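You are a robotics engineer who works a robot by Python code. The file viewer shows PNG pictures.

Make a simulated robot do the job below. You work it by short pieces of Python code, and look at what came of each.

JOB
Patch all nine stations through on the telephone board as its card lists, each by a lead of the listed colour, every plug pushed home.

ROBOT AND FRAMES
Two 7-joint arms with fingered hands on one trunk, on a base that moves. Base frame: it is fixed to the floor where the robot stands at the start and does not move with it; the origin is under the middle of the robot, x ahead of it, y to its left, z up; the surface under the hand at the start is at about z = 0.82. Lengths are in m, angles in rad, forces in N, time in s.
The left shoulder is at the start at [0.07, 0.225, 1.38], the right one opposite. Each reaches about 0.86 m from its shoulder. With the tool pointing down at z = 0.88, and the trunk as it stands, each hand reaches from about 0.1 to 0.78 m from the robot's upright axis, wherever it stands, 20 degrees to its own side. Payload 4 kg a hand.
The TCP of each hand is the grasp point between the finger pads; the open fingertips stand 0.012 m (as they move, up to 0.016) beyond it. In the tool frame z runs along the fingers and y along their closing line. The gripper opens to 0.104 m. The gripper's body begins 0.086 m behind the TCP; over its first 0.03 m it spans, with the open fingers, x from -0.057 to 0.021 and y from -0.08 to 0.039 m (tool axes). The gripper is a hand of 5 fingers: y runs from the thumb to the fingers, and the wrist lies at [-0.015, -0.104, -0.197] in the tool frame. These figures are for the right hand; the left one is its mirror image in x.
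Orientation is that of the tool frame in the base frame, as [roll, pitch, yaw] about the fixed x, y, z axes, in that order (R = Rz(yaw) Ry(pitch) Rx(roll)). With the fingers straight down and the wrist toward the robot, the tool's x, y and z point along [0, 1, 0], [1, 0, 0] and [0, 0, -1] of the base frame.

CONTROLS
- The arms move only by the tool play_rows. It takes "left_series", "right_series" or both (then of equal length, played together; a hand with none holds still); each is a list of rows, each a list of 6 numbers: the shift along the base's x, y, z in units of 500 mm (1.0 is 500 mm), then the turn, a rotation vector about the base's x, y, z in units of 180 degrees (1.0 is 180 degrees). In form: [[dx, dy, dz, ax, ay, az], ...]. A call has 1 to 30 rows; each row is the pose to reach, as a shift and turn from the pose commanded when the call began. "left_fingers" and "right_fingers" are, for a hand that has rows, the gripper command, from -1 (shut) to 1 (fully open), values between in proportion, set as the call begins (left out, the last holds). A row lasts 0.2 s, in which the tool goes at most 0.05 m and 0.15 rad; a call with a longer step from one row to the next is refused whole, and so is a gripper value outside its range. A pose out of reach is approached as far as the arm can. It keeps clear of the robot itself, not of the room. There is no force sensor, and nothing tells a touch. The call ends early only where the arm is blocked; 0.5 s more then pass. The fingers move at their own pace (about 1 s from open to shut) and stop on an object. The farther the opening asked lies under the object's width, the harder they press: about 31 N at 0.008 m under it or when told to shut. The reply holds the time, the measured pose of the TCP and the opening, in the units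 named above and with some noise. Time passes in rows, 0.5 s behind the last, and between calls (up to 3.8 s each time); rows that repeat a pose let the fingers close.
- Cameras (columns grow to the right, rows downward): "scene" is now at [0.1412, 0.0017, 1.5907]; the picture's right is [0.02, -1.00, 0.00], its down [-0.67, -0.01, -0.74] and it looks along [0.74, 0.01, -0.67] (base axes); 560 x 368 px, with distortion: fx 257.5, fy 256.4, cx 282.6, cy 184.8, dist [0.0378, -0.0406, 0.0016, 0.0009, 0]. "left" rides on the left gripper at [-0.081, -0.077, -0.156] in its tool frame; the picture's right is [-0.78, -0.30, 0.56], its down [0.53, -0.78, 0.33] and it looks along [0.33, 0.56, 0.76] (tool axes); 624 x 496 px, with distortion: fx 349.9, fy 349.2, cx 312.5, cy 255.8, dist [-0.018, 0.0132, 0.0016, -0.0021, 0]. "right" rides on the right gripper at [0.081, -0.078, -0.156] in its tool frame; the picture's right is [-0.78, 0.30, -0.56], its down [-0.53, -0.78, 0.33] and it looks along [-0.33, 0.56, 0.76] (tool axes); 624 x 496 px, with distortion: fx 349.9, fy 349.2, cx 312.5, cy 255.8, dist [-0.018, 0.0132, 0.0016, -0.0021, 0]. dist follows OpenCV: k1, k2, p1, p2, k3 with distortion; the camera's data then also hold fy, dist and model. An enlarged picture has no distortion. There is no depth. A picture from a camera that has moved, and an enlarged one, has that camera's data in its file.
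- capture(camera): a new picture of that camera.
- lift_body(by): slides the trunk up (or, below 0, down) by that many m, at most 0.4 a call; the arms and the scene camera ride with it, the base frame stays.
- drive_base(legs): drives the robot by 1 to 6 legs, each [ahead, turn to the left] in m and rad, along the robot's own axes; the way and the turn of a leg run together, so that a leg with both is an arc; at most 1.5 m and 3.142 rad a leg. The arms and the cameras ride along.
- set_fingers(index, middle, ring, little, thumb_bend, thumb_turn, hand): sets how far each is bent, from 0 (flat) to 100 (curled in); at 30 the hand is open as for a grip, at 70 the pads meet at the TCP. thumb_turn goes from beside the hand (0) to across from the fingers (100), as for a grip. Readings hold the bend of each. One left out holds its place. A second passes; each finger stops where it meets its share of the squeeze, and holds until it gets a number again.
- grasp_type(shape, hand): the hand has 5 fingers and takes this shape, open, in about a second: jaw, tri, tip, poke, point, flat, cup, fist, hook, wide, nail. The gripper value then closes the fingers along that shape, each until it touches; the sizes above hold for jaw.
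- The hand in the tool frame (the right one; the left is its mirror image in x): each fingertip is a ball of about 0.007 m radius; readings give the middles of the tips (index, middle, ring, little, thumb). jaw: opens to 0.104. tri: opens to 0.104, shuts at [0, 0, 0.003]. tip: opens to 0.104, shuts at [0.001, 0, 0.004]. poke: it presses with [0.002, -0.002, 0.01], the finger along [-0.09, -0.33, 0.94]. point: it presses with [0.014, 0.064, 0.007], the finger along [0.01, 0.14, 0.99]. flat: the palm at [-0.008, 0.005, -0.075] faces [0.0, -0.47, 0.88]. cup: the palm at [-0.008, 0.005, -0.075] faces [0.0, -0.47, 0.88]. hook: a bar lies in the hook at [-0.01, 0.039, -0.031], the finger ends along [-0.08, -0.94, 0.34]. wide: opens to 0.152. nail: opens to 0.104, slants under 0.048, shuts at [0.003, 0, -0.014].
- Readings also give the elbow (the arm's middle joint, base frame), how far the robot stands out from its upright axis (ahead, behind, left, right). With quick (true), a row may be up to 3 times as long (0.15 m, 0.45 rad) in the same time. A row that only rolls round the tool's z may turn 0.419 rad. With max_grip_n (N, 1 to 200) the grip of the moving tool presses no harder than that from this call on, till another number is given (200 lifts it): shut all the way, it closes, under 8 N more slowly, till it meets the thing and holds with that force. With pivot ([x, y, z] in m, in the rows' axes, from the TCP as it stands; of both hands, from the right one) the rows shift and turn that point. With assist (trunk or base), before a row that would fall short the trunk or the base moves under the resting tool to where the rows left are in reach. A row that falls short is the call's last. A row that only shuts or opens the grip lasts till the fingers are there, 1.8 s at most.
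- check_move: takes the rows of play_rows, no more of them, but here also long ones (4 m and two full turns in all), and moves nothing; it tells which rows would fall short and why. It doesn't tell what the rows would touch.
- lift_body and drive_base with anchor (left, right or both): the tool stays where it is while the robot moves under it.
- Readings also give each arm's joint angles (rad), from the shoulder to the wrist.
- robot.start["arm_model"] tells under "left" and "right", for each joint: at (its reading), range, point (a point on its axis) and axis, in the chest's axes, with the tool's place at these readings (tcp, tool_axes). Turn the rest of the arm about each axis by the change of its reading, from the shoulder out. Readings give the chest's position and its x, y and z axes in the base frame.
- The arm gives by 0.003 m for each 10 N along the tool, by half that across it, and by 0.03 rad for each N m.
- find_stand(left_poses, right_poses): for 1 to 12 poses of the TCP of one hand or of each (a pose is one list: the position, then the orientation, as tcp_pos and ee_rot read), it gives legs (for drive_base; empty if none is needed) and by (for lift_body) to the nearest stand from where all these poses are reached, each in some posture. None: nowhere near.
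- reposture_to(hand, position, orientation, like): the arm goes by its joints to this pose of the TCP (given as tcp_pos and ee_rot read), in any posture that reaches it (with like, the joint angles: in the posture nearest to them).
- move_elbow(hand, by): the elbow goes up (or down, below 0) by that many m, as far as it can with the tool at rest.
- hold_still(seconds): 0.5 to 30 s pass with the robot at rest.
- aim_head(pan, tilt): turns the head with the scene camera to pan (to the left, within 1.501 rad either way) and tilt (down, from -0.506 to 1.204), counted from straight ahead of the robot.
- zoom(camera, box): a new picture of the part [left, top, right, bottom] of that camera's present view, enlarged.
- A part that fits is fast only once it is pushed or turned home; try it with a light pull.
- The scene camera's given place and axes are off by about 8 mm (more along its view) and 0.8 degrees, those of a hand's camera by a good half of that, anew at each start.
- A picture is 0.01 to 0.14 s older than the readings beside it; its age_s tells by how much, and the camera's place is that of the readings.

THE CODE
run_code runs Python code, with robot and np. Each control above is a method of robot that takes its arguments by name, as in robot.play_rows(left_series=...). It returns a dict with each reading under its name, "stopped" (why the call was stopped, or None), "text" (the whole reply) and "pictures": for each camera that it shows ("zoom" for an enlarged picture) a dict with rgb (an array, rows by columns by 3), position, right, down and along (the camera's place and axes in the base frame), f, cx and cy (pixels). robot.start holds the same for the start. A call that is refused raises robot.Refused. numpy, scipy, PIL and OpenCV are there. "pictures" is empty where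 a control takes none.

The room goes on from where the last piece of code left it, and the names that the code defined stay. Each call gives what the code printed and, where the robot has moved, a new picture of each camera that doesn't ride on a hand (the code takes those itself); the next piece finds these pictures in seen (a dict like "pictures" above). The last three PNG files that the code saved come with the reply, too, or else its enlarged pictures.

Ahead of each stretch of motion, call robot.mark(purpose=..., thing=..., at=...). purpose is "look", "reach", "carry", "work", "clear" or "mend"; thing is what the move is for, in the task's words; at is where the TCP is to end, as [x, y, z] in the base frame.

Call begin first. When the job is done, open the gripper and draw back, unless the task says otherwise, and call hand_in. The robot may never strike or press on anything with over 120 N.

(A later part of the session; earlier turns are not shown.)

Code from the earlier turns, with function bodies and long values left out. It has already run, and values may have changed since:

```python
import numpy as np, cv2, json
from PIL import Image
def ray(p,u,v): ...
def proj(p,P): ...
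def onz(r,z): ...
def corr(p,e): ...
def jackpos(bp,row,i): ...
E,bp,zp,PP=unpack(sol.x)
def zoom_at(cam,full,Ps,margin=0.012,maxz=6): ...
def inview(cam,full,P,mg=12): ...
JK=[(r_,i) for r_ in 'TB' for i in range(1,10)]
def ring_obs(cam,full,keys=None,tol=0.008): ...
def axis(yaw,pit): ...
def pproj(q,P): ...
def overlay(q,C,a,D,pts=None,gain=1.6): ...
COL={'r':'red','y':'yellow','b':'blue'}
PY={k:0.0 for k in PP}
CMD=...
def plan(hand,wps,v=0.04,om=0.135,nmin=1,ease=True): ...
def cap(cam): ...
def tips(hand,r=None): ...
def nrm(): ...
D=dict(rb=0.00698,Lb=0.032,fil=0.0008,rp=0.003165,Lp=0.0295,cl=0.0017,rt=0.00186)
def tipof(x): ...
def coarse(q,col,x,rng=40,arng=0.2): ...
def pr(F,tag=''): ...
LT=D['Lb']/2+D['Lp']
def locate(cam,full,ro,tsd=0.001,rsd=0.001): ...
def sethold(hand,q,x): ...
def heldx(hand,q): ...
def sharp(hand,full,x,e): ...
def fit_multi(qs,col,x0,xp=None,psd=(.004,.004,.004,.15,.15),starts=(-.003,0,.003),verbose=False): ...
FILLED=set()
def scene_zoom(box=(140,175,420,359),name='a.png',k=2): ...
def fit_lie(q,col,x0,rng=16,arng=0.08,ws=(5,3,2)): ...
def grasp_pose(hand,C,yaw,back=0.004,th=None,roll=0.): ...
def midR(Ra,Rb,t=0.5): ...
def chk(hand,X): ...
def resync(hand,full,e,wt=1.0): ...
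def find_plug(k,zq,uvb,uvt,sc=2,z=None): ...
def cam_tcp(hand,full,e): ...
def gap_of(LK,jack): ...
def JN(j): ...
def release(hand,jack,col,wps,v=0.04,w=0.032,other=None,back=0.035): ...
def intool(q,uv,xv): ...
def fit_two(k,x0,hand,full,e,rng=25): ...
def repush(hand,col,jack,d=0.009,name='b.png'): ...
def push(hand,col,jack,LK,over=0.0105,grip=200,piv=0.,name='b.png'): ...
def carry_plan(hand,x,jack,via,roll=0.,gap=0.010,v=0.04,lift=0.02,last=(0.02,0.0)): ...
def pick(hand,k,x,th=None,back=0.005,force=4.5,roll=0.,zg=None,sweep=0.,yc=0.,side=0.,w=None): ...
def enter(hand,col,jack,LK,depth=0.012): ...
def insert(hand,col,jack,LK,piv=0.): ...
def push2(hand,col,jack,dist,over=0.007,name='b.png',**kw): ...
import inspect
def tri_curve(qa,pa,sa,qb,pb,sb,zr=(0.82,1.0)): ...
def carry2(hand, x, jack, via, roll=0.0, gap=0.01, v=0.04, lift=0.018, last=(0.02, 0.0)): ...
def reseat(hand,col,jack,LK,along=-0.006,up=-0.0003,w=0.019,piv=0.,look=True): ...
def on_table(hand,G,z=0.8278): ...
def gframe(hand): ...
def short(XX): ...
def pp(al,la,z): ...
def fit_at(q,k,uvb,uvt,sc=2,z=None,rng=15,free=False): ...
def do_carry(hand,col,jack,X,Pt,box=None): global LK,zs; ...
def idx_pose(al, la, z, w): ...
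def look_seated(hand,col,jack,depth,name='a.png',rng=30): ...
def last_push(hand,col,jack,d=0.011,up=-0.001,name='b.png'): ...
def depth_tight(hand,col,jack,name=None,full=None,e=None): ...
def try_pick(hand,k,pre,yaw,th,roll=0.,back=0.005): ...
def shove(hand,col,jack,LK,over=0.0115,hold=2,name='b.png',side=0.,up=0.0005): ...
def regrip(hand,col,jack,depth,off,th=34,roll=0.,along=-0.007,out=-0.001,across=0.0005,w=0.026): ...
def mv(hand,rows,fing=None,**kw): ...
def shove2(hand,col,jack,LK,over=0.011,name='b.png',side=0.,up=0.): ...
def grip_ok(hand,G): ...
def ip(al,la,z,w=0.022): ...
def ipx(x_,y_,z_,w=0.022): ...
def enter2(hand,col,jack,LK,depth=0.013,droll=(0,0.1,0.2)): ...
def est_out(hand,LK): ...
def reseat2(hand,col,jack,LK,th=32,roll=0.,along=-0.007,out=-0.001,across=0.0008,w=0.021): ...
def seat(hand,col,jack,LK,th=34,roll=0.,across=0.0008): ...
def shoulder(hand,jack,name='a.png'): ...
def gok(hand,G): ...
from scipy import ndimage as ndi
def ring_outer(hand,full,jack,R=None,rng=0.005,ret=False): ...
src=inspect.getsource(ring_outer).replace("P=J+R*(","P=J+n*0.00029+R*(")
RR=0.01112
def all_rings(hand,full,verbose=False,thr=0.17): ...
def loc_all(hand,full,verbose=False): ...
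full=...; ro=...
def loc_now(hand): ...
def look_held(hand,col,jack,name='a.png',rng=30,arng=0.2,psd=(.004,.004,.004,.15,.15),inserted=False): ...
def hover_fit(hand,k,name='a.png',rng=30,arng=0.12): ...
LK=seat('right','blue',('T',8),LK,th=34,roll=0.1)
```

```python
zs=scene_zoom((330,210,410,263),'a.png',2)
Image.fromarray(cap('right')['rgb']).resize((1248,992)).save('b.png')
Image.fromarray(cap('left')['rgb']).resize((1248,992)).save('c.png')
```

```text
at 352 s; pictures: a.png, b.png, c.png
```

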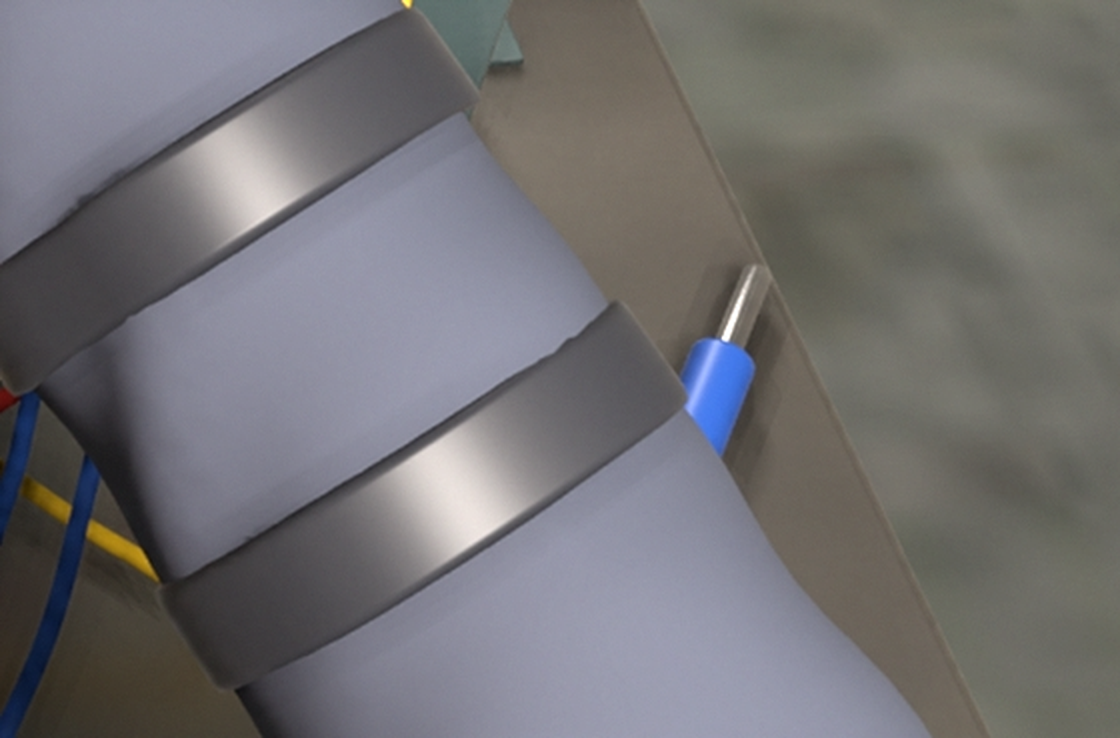

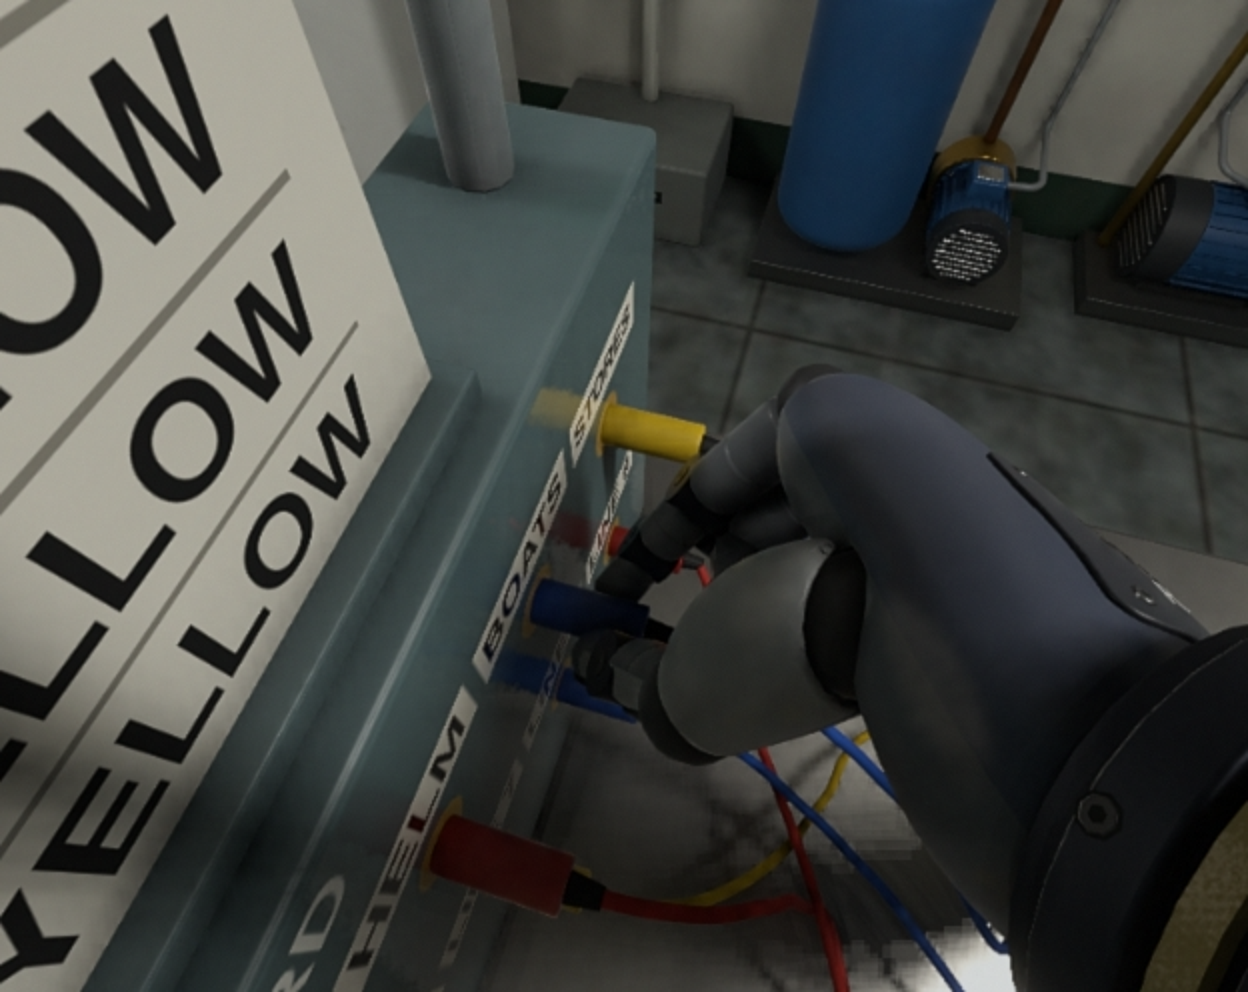

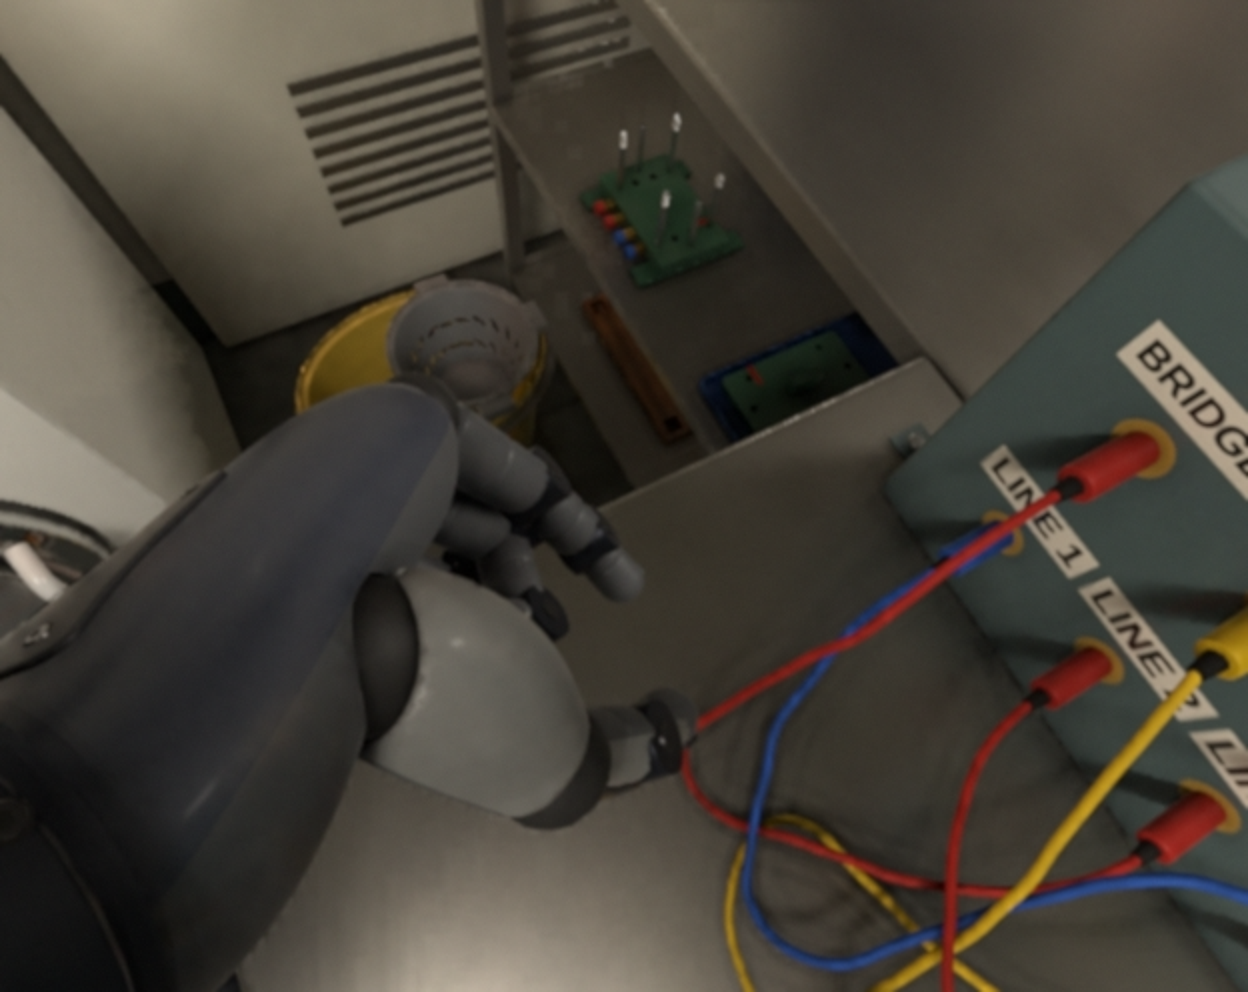

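```python
find_plug('b6',zs,(710,400),(757,266))
thg=np.radians(32); yw=max(PY['b6'],-0.42)
Pg,Rg=grasp_pose('right',PP['b6'],yw,back=0.003,th=thg); R0=CMD['right'][1]; a=axis(yw,0)
wps=[([0.60,-0.185,1.01],R0),([0.575,-0.27,0.985],midR(R0,Rg,0.4)),([0.575,-0.305,0.915],midR(R0,Rg,0.85)),(Pg-a*0.01+[0,0,0.028],Rg)]
print(short({'right':plan('right',[(CMD['right'][0]-R0[:,2]*0.035,R0)]+wps+[(Pg,Rg)])}))
r=release('right',('T',8),'blue',wps,w=0.026)
if r:
    H=hover_fit('right','b6',name='a.png',rng=50,arng=0.2); Image.fromarray(H['full']['rgb']).resize((1248,992)).save('b.png')
    zs=scene_zoom((270,190,420,289),'c.png',2)
```

```text
b6 [ 0.6118 -0.2958  0.8274 -0.548  -0.    ] {'side': (19, 19), 'front': (12, 12), 'rear': (0, 0), 'pin': (9, 11), 'tip': (5, 5)}
OK
OK
right rows 11 tcp [0.5982, -0.2886, 0.8613] err mm [0.4 2.  0.8] rot [-0.003 -0.001  0.002] w 0.0248 q [ 0.5   0.11 -0.43  1.28 -0.55 -1.79  2.4 ]
["right joints allow a turn about the tool's z of: [1.222, -3.316]"]
lying [ 0.6121 -0.2951  0.8274 -0.5413 -0.    ] {'side': (101, 101), 'front': (33, 33), 'rear': (5, 5), 'pin': (99, 99), 'tip': (16, 17)} moved [ 0.0002  0.0007 -0.      0.0067 -0.    ]
free [ 0.6121 -0.2951  0.8275 -0.5441 -0.0084] tip [ 0.651  -0.3186  0.8271] 139 113 0.04
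true-CMD mm [-0.5  2.5  0. ]
at 356 s; pictures: scene, a.png, b.png, c.png
```

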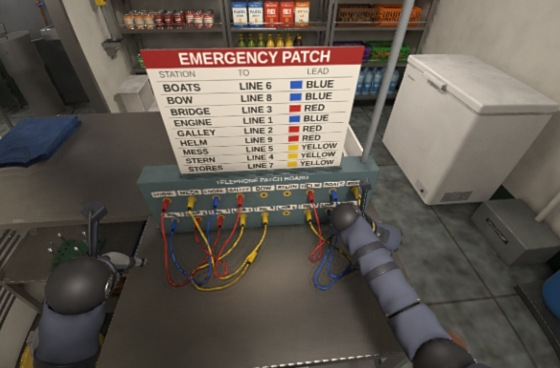

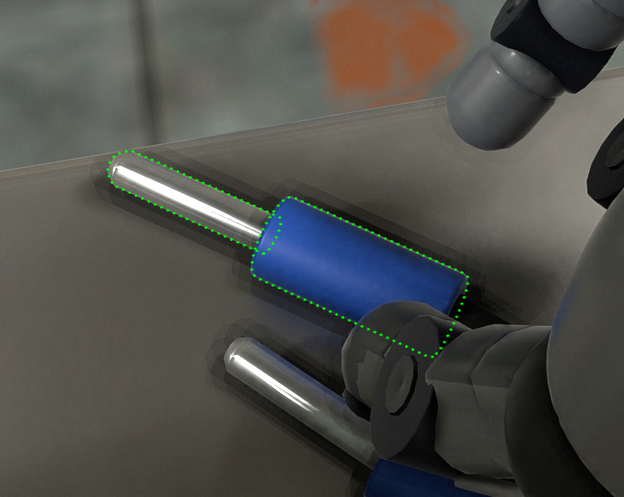

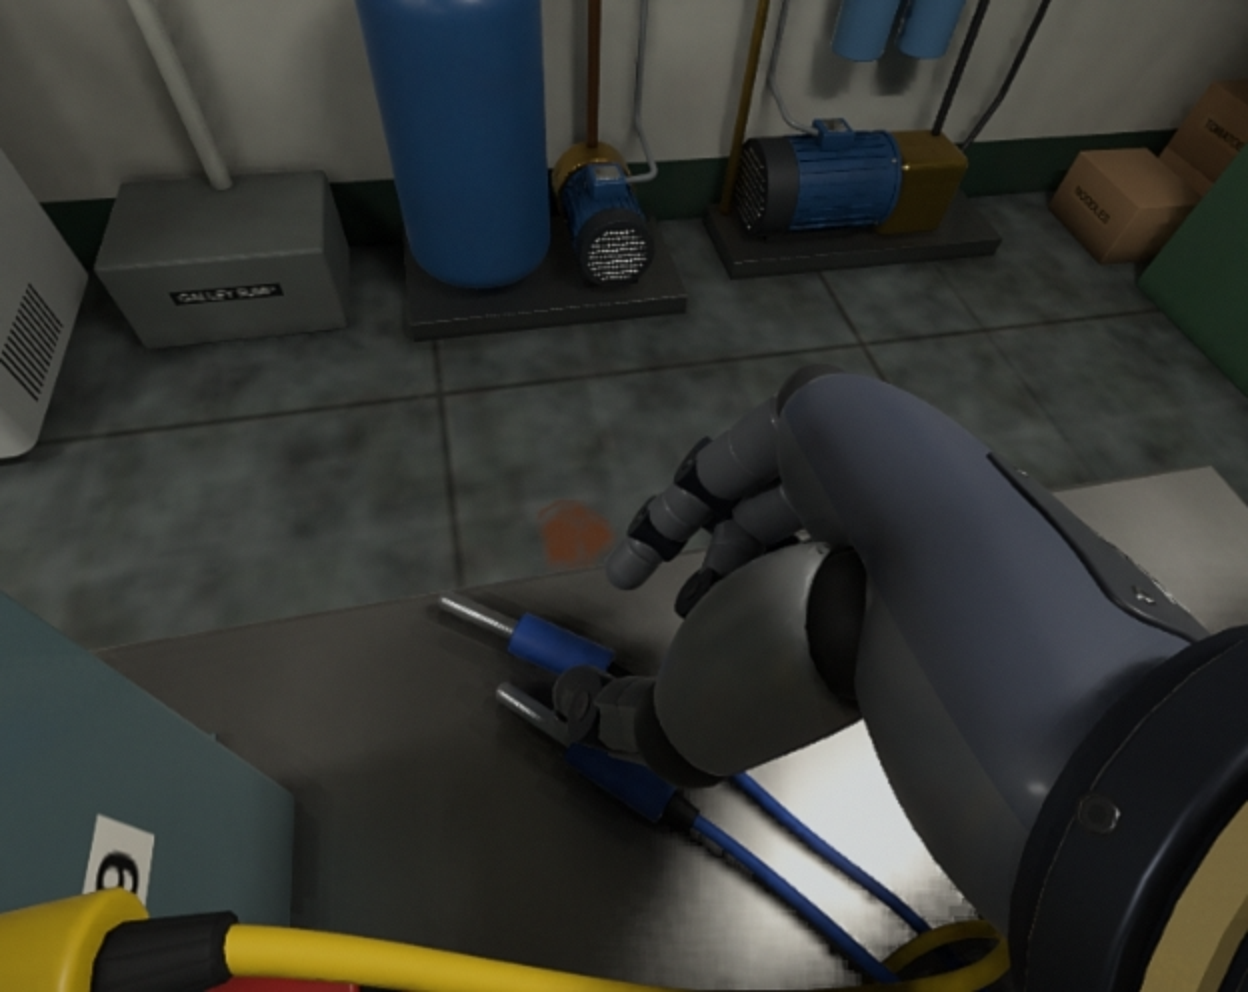

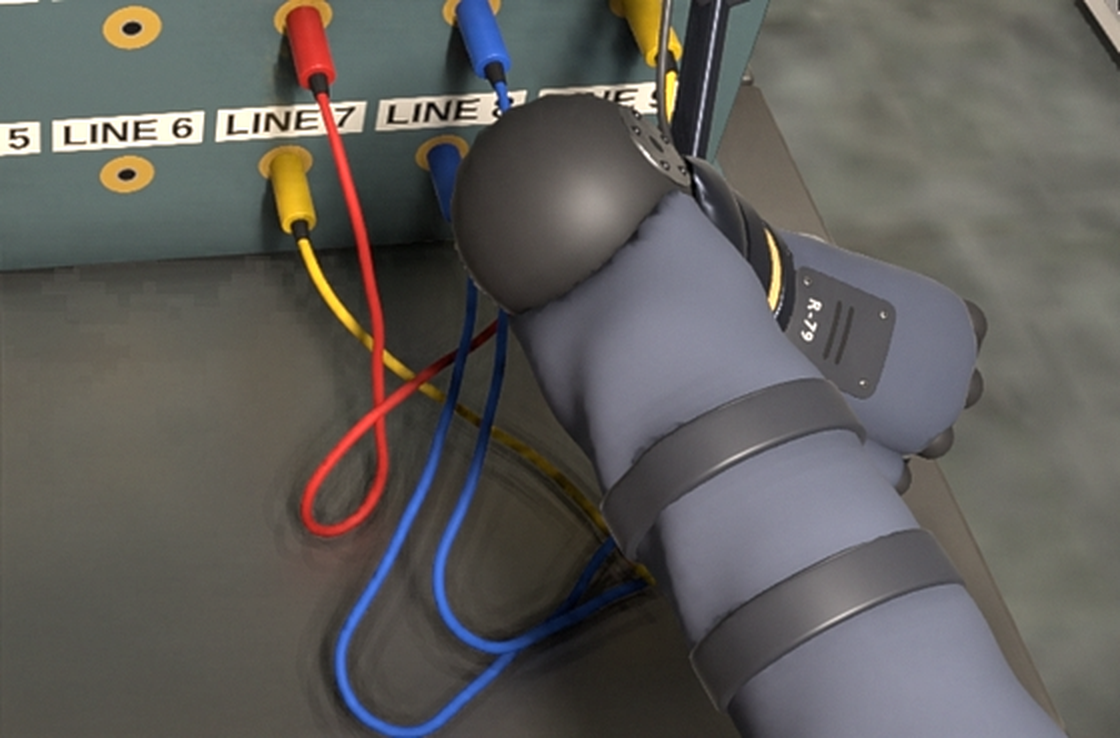

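```python
import inspect
print(H.keys())
print(H['F']['x'],H['F2']['x'])
from PIL import Image
c=robot.capture(camera='right')
Image.fromarray(c['pictures']['right']['rgb']).resize((1248,992),Image.LANCZOS).save('r_full.png')
print(c['text'][:1500])
```

```text
dict_keys(['F', 'F2', 'full', 'e', 'ro', 'q'])
[ 0.6121 -0.2951  0.8274 -0.5413 -0.    ] [ 0.6121 -0.2951  0.8275 -0.5441 -0.0084]
taken
at 356 s; pictures: r_full.png
```

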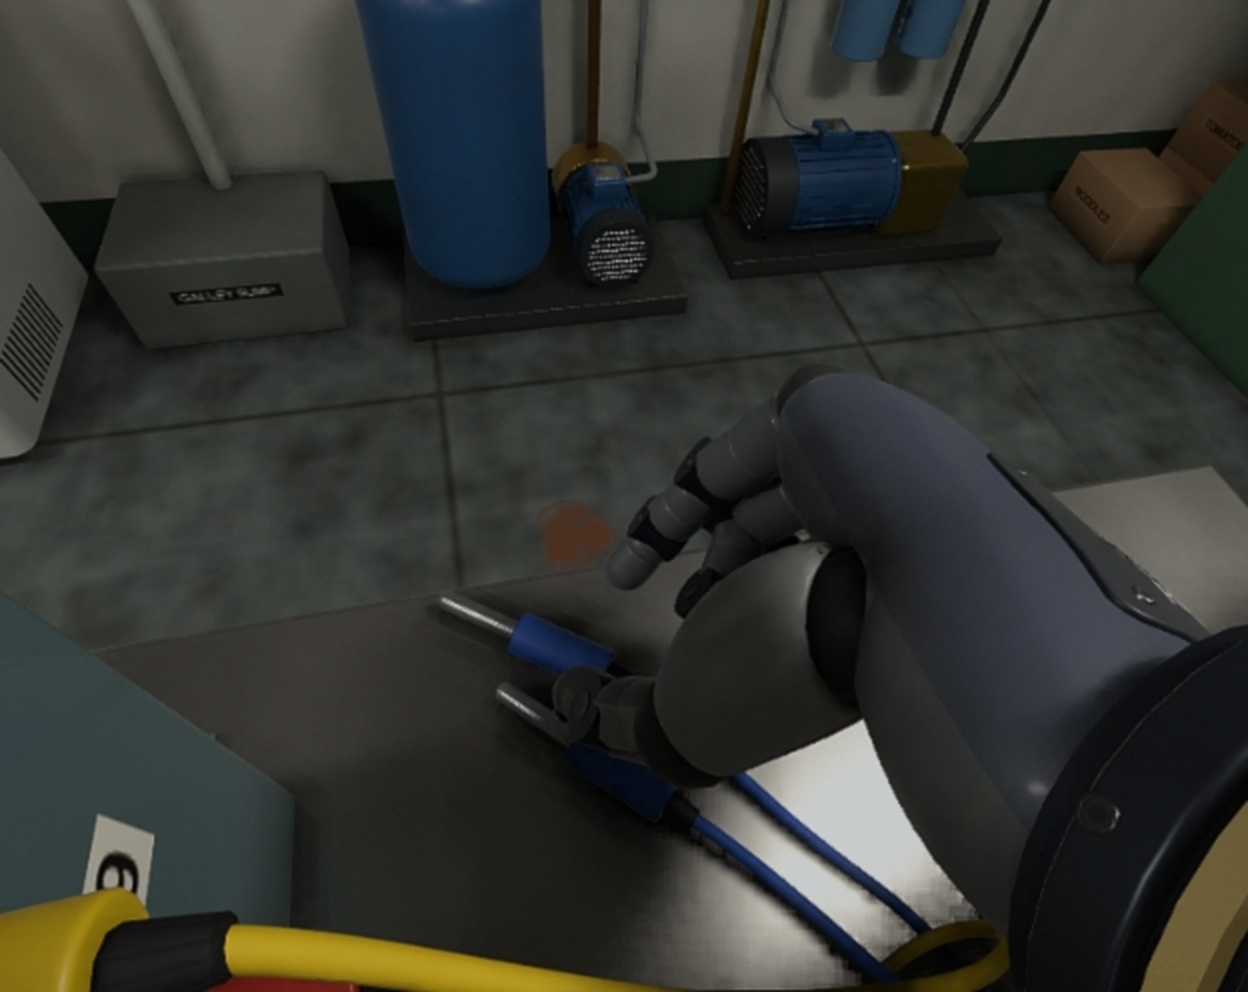

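```python
print(LT, CMD['right'])
print(tips('right'))
Image.fromarray(H['q']['rgb']).save('hq.png'); print(H['q']['rgb'].shape)
```

```text
0.0455 [array([ 0.5972, -0.2882,  0.8605]), array([[ 0.7743, -0.4078,  0.4839],
       [-0.3458, -0.9131, -0.2161],
       [ 0.5299,  0.    , -0.848 ]])]
[[ 0.0007  0.0206  0.0038]
 [-0.0079 -0.0034 -0.0466]
 [-0.025  -0.0069 -0.0565]
 [-0.0374 -0.0073 -0.0619]
 [ 0.0001 -0.0216  0.0029]]
(497, 624, 3)
at 356 s; pictures: hq.png
```

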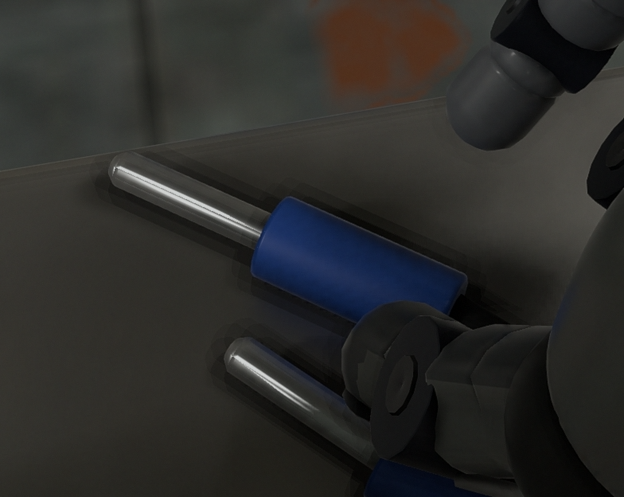

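```python
full=H['full']; e=H['e']
x6=(H['F']['x']+np.r_[H['F2']['x'][:2],zp,H['F2']['x'][3],0])/2
z=zoom_at('right',full,[np.array([0.55,-0.235,zp]),np.array([0.655,-0.32,zp])],0.014); q=corr(z,E['right']+e)
Image.fromarray(q['rgb']).resize((q['rgb'].shape[1]*2,q['rgb'].shape[0]*2),Image.LANCZOS).save('a.png')
qf=corr(full,E['right']+e)
a=axis(x6[3],0); l=np.array([-a[1],a[0],0])
for uv in [(500,690),(570,742),(668,805),(443,601),(515,633),(612,675)]:
    p=onz(ray(qf,uv[0]/2,uv[1]/2),zp); print(uv,p, 'along',(p-x6[:3])@a,'left',(p-x6[:3])@l)
print(D)
```

```text
(500, 690) [ 0.632  -0.2843  0.8274] along 0.011460675901178672 left 0.019486491750807678
(570, 742) [ 0.6116 -0.2661  0.8274] along -0.015375512074178206 left 0.024542127077091788
(668, 805) [ 0.585  -0.2453  0.8274] along -0.04890066975068146 left 0.028622002937501636
(443, 601) [ 0.6502 -0.3169  0.8274] along 0.04390951914374261 left 0.0009405421504253401
(515, 633) [ 0.6268 -0.3031  0.8274] along 0.016762626447776277 left 0.0007039843240858581
(612, 675) [ 0.5969 -0.2858  0.8274] along -0.017838689993305474 left 7.84816651701342e-05
{'rb': 0.00694, 'Lb': 0.032, 'fil': 0.0008, 'rp': 0.00314, 'Lp': 0.0295, 'cl': 0.0017, 'rt': 0.00186}
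at 356 s; pictures: a.png
```

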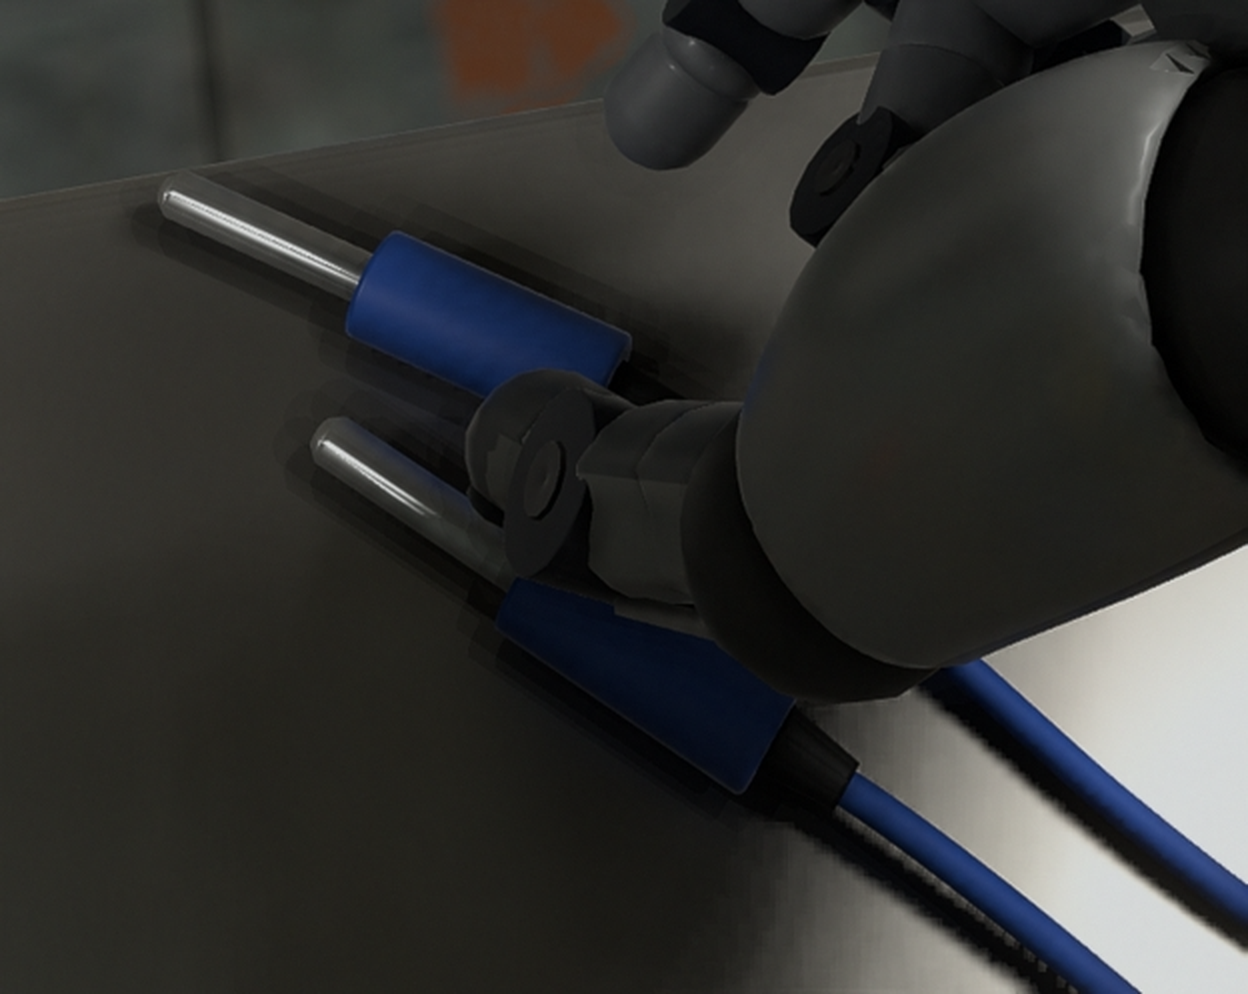

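```python
x=x6.copy()
Pg,Rg=grasp_pose('right',x[:2],x[3],back=0.005,th=thg)
print(short({'right':plan('right',[(Pg+[0,0,0.01],Rg),(Pg,Rg)],v=0.015)}))
robot.mark(purpose='reach',thing='blue plug for LINE 6',at=Pg.tolist())
G=pick('right','b6',x,th=thg,back=0.005,force=4.5,zg=0.832,side=-0.002,w=0.017)
print(gok('right',G))
zs=scene_zoom((250,175,500,359),'c.png',2)
```

```text
OK
right rows 4 tcp [0.6047, -0.2964, 0.8315] err mm [ 0.1 -2.4 -0.5] rot [ 0.004 -0.003 -0.001] w 0.0154 q [ 0.57  0.06 -0.4   1.06 -0.55 -1.75  2.55]
["right joints allow a turn about the tool's z of: [1.047, -3.491]"]
right rows 3 tcp [0.6043, -0.2965, 0.8313] err mm [-0.3 -2.5 -0.7] rot [ 0.002 -0.002 -0.001] w 0.0095 q [ 0.57  0.06 -0.4   1.06 -0.55 -1.75  2.55]
["right joints allow a turn about the tool's z of: [1.047, -3.491]"]
[[ 0.001   0.0121  0.0039]
 [ 0.0012 -0.0127  0.0028]] 358.1
seen tcp [ 0.6036 -0.2953  0.8319] -CMD mm [-1.  -1.3 -0.1] 0
grasp [ 0.6097 -0.2983  0.8271 -0.5821 -0.0073] tip [ 0.6477 -0.3233  0.8268] 295 301 0.45
 k 0.994 {'side': (210, 223), 'front': (77, 107), 'rear': (8, 8), 'pin': (277, 294), 'tip': (24, 27)} moved [-0.0024 -0.0033 -0.0003 -0.0394 -0.0073]
 pads mid: along -4.0 above axis 2.5 mm
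sep 0.0248
True
at 358 s; pictures: scene, a.png, c.png
```

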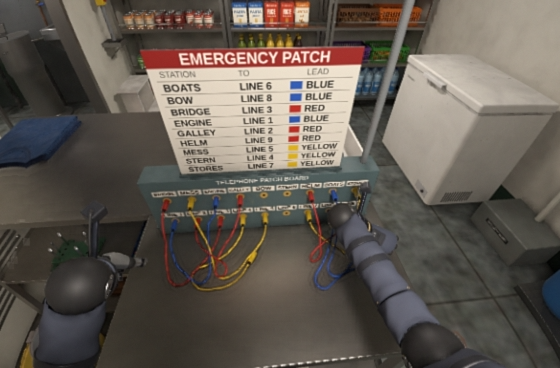

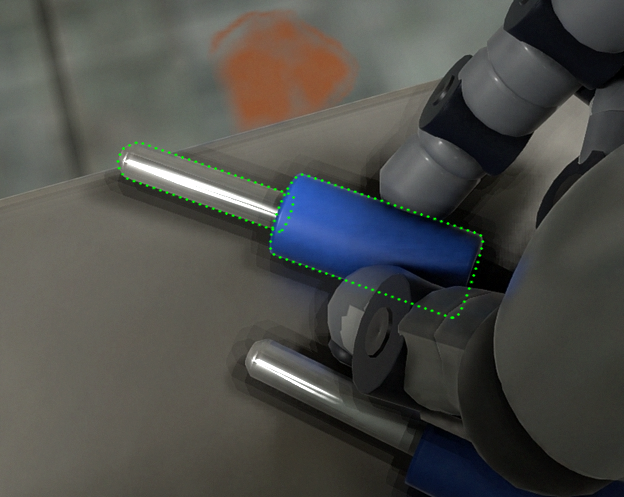

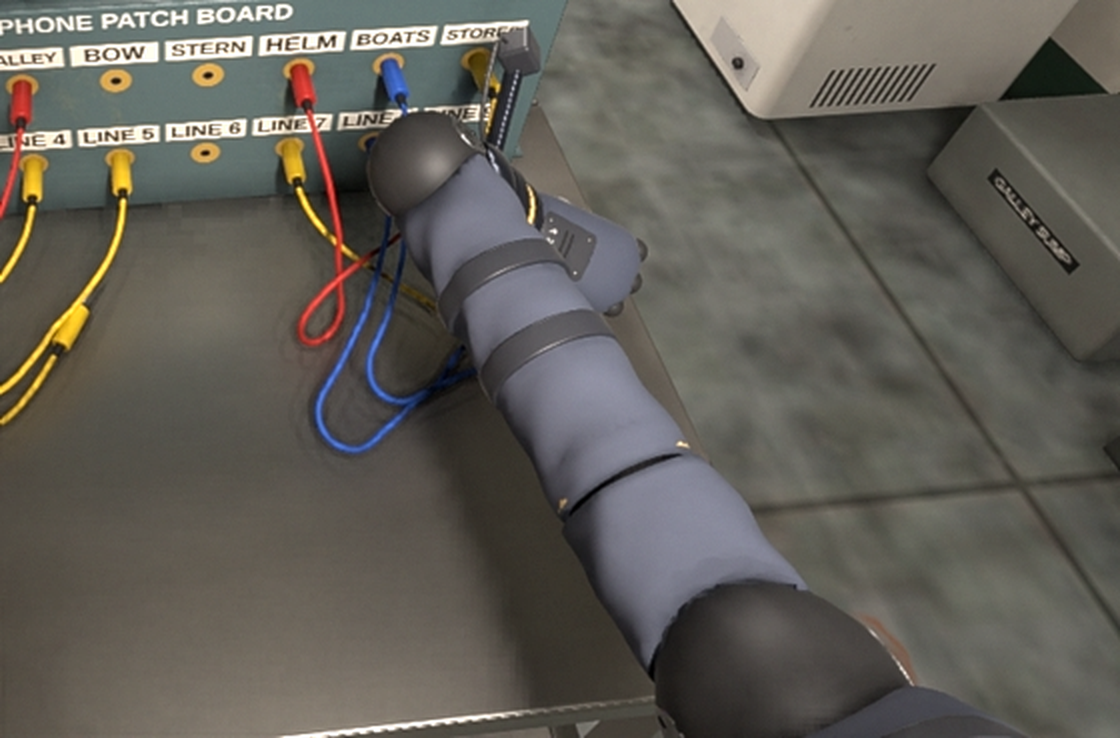

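```python
zs=scene_zoom((310,240,385,295),'c.png',2)
print(zs['rgb'].shape)
for j in [('B',6),('T',7),('T',8),('T',9),('T',5),('T',6),('B',8),('B',4)]: print(j,jackpos(bp,*j))
```

```text
(369, 560, 3)
('B', 6) [ 0.6646 -0.01    0.8804]
('T', 7) [ 0.6714 -0.0756  0.9653]
('T', 8) [ 0.6783 -0.1412  0.9653]
('T', 9) [ 0.6852 -0.2068  0.9653]
('T', 5) [0.6576 0.0556 0.9653]
('T', 6) [ 0.6645 -0.01    0.9653]
('B', 8) [ 0.6784 -0.1412  0.8804]
('B', 4) [0.6508 0.1212 0.8804]
at 358 s; pictures: c.png
```

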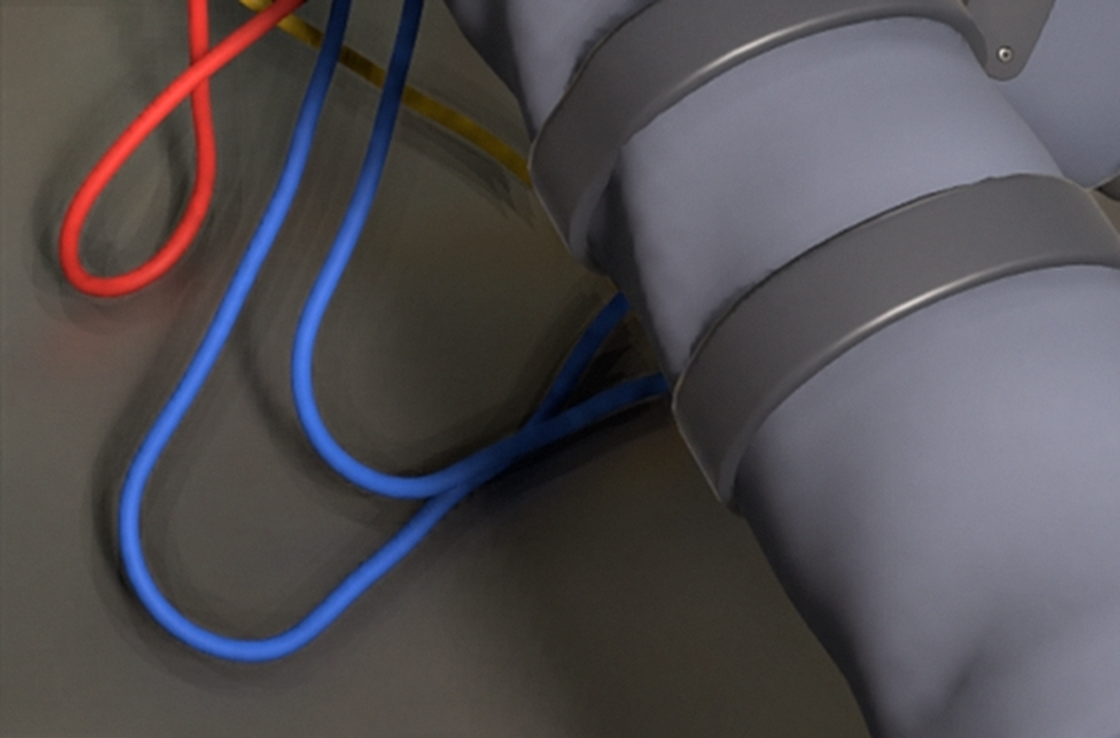

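```python
xg=on_table('right',G); jack=('B',6); col='blue'
print(COL)
for roll in (0.2,0.3):
    X,Pt=carry2('right',xg,jack,[((0.565,-0.28,0.915),-0.42,33,0.05),((0.525,-0.205,0.98),-0.2,35,0.15),((0.515,-0.10,0.99),0.0,35,0.25),((0.54,-0.022,0.945),0.10,34,roll)],roll,v=0.038,gap=0.012,last=(0.014,0.004))
    print(roll,len(X),Pt,short({'right':X}))
```

```text
{'r': 'red', 'y': 'yellow', 'b': 'blue'}
0.2 15 [ 0.6009 -0.017   0.8846] OK
0.3 15 [ 0.601  -0.0175  0.8845] OK
at 358 s; pictures: scene
```

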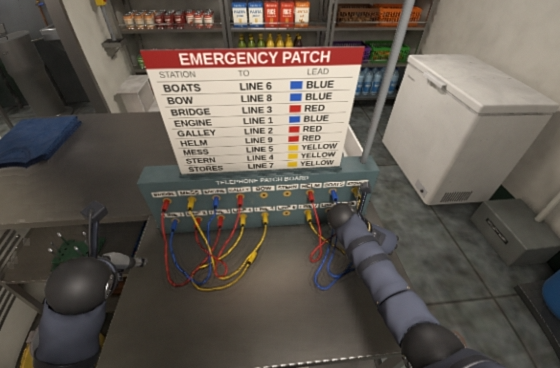

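```python
roll=0.2
X,Pt=carry2('right',xg,jack,[((0.565,-0.28,0.915),-0.42,33,0.05),((0.525,-0.205,0.98),-0.2,35,0.15),((0.515,-0.10,0.99),0.0,35,0.25),((0.54,-0.022,0.945),0.10,34,roll)],roll,v=0.038,gap=0.012,last=(0.014,0.004))
do_carry('right',col,jack,X,Pt,(200,175,450,340))
print(tips('right')[[0,4]])
```

```text
15 [ 0.6009 -0.017   0.8846]
OK
right rows 15 tcp [0.6026, -0.0178, 0.8845] err mm [ 1.7 -0.8 -0.1] rot [ 0.001  0.004 -0.001] w 0.0045 q [ 0.64 -0.02 -0.91  1.33 -0.2  -1.72  2.46]
["right joints allow a turn about the tool's z of: [0.873, -6.283]"]
rings ['T6', 'B6', 'T5', 'T7', 'B5', 'B7', 'B9'] [0.3 0.2 1.2 0.5 1.7 0.4 0.8]
held [ 0.6077 -0.0153  0.8766  0.2011 -0.0046] tip [ 0.6523 -0.0062  0.8764] 295 282 0.3
 k 0.990 {'side': (207, 226), 'front': (83, 104), 'rear': (5, 8), 'pin': (255, 255), 'tip': (27, 27)} change in hand [ 0.0004  0.0001 -0.0041  0.0942 -0.0021]
 tip-jack mm: along -11.8 left 5.0 up -4.0 | yaw err 0.096 pitch -0.005
[[ 0.0014  0.0114  0.0052]
 [ 0.0002 -0.0119  0.0029]]
at 362 s; pictures: scene, a.png, b.png, c.png
```

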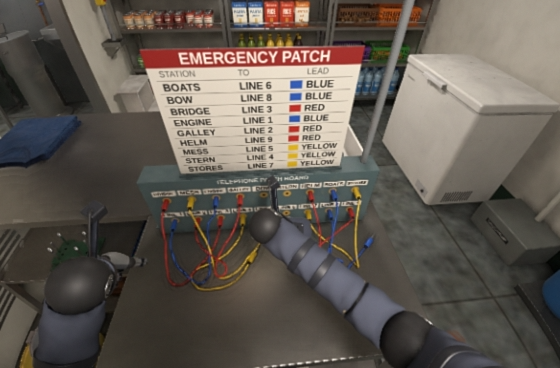

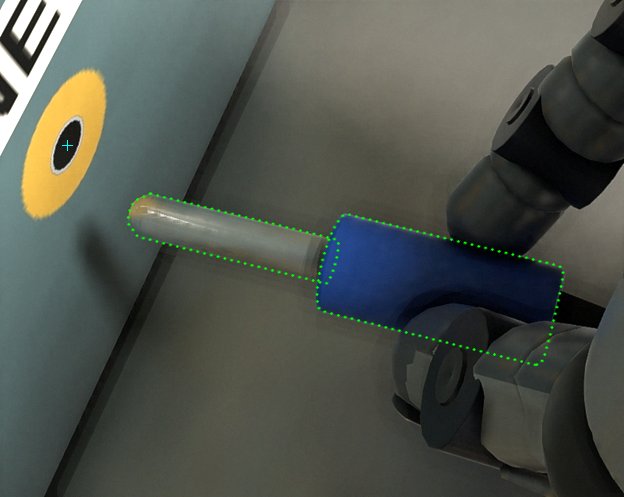

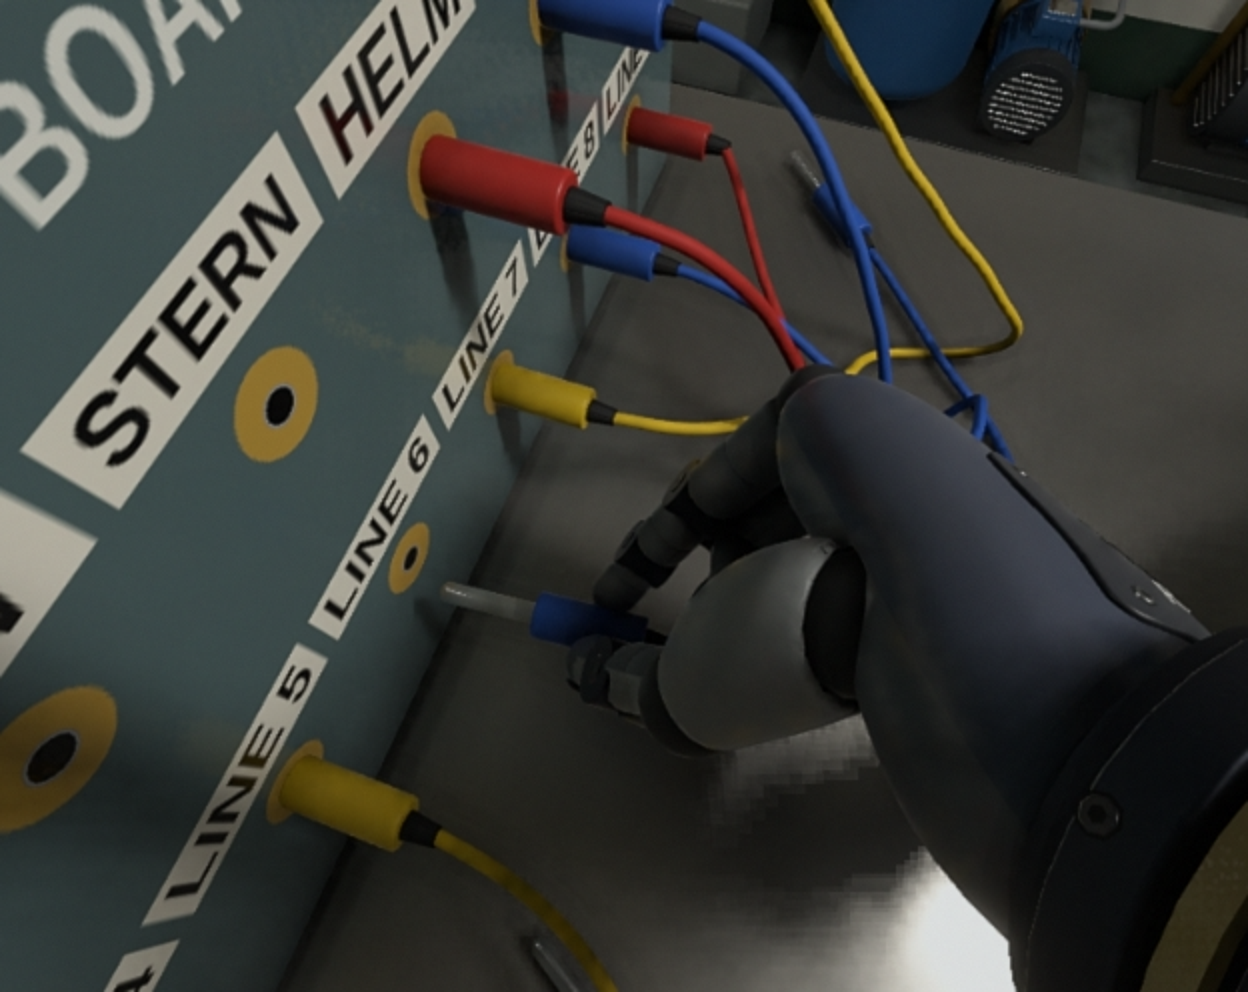

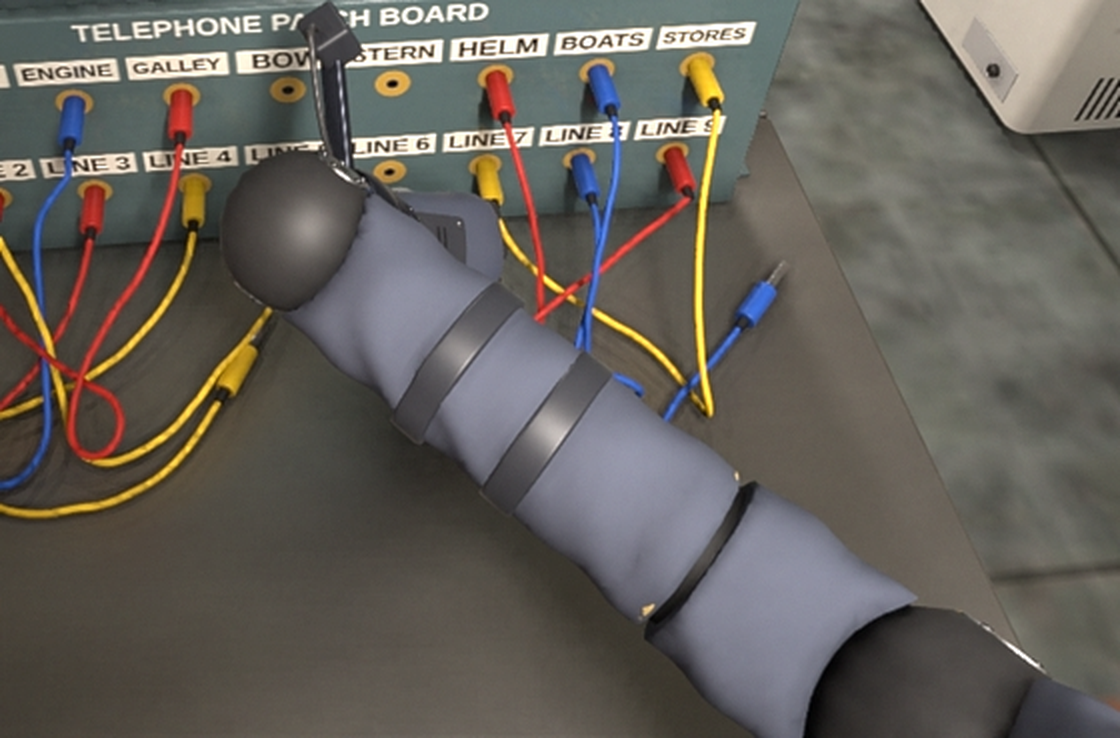

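```python
LK=look_held('right',col,jack,rng=40,arng=0.2)
if LK['F']['nb']>100:
    LK=seat('right',col,jack,LK,th=34,roll=0.2)
    print(gap_of(LK,jack))
```

```text
rings ['T6', 'B6', 'T5', 'T7', 'B5', 'B7', 'B9'] [0.3 0.2 1.2 0.5 1.8 0.3 0.8]
held [ 0.6077 -0.0153  0.8766  0.2014 -0.0045] tip [ 0.6523 -0.0062  0.8764] 293 296 0.25
 k 0.990 {'side': (200, 218), 'front': (86, 104), 'rear': (7, 8), 'pin': (268, 270), 'tip': (28, 28)} change in hand [-0.     -0.      0.      0.0003  0.0001]
 tip-jack mm: along -11.8 left 5.0 up -4.0 | yaw err 0.097 pitch -0.004
OK
extra roll 0
right rows 4 tcp [0.6258, -0.0146, 0.8902] err mm [ 0.5 -0.2  1.9] rot [ 0.  0. -0.] w 0.007 q [ 0.78 -0.04 -1.02  1.17 -0.06 -1.72  2.62]
["right joints allow a turn about the tool's z of: [0.873, -6.283]"]
rings ['T6', 'T7', 'T8', 'B5', 'B6', 'B7', 'B9'] [0.6 0.5 0.4 0.3 0.6 0.6 0.2]
seen tcp [ 0.6247 -0.0154  0.8888] -CMD mm [-0.5 -0.9  0.5] 7
in jack [ 0.6305 -0.0137  0.8817  0.1213  0.0245] tip [ 0.6757 -0.0082  0.8828] 308 167 0.4
{'side': (188, 217), 'front': (98, 103), 'rear': (22, 29), 'pin': (167, 167), 'tip': (0, 0)}
 depth 11.3; pads mid: along -4.2 left -0.8 up 4.7 | nominal vs jack axis: across -0.4 out 5.8
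OK
right rows 2 tcp [0.6233, -0.0158, 0.8815] err mm [ 1.2 -0.9 -0.8] rot [-0.002 -0.001 -0.002] w 0.0222 q [ 0.76 -0.02 -1.04  1.21 -0.07 -1.68  2.61]
["right joints allow a turn about the tool's z of: [0.873, -6.283]"]
rings ['T5', 'T6', 'T7', 'B5', 'B6', 'B7', 'B9'] [1.  0.1 0.5 0.4 1.  0.3 1. ]
seen tcp [ 0.6221 -0.016   0.8823] -CMD mm [ 0.1 -1.1 -0. ] 7
in jack [ 0.6304 -0.014   0.8794  0.1252  0.0676] tip [ 0.6754 -0.0084  0.8825] 489 144 0.3
{'side': (352, 353), 'front': (100, 106), 'rear': (37, 51), 'pin': (144, 150), 'tip': (0, 0)}
 depth 11.0; pads mid: along -6.8 left -0.3 up 0.1 | nominal vs jack axis: across 1.1 out -0.6
[[-0.0012  0.0173  0.0041]
 [ 0.0007 -0.0177  0.0025]]
OK
right rows 12 tcp [0.6428, -0.0134, 0.883] err mm [-0.3 -2.5  0.3] rot [-0.001  0.001 -0.006] w 0.0082 q [ 0.88 -0.01 -1.17  1.1   0.09 -1.63  2.69]
["right joints allow a turn about the tool's z of: [0.873, -2.618]"]
[[ 0.0004  0.0126  0.0045]
 [ 0.     -0.0099  0.0018]]
rings ['T6', 'T5', 'T7', 'B5', 'B6', 'B7', 'B9'] [0.3 1.  1.  0.4 1.2 0.4 0.8]
seen tcp [ 0.6419 -0.0116  0.8826] -CMD mm [-1.2 -0.7 -0.1] 7
in jack [ 0.6494 -0.0123  0.8793  0.1251  0.0479] tip [ 0.6945 -0.0066  0.8815] 328 0 0.17
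{'side': (204, 244), 'front': (96, 97), 'rear': (28, 36), 'pin': (0, 0), 'tip': (0, 0)}
 depth 30.1; pads mid: along -5.4 left 0.6 up 0.5 | nominal vs jack axis: across -1.2 out -0.7
('B', 6) depth 29.82 [ 0.649  -0.012   0.8804  0.1117  0.0022] {'side': (196, 241), 'front': (88, 106), 'rear': (1, 6), 'pin': (0, 0), 'tip': (0, 0)}
0.03009573099411708
at 369 s; pictures: scene, a.png, b.png
```

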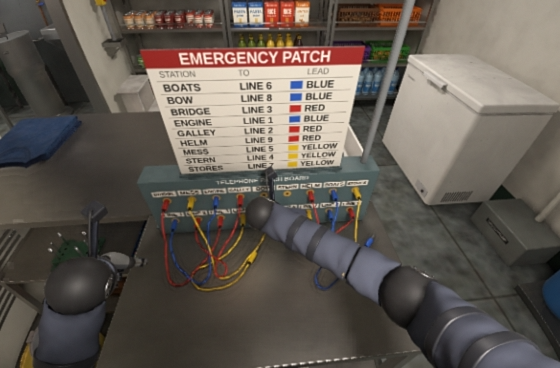

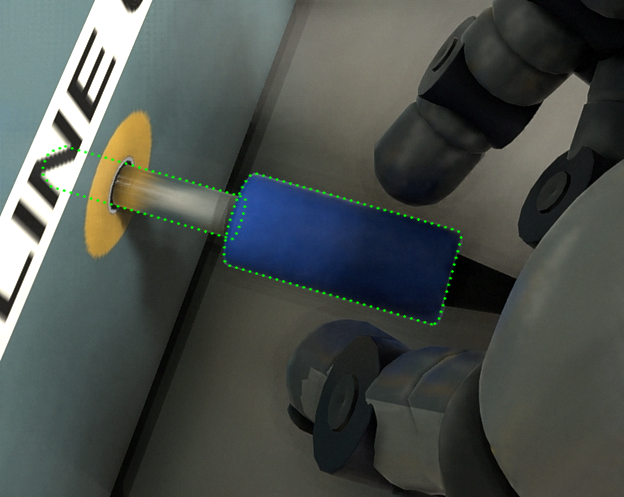

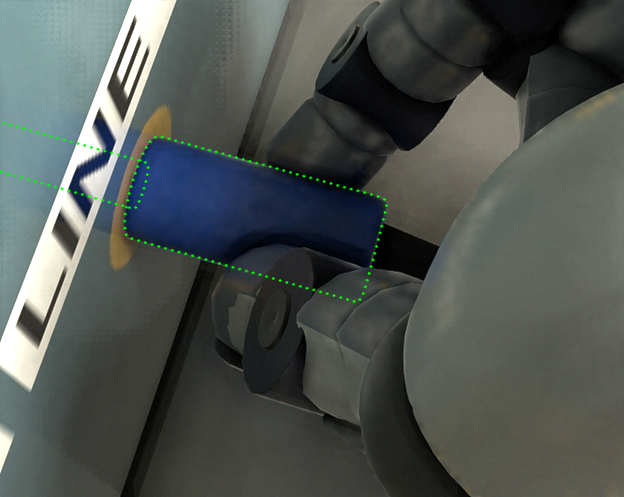

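```python
shoulder('right',jack,'a.png')
zs=scene_zoom((175,205,295,300),'c.png',2)
print(CMD)
```

```text
{'right': [array([ 0.6431, -0.0109,  0.8827]), array([[ 0.8361,  0.1024,  0.5389],
       [-0.0238, -0.9747,  0.2223],
       [ 0.548 , -0.1987, -0.8125]])], 'left': [array([0.44, 0.32, 0.98]), array([[-0.8195,  0.0967,  0.5649],
       [-0.0639,  0.9641, -0.2578],
       [-0.5695, -0.2474, -0.7839]])]}
at 369 s; pictures: a.png, c.png
```

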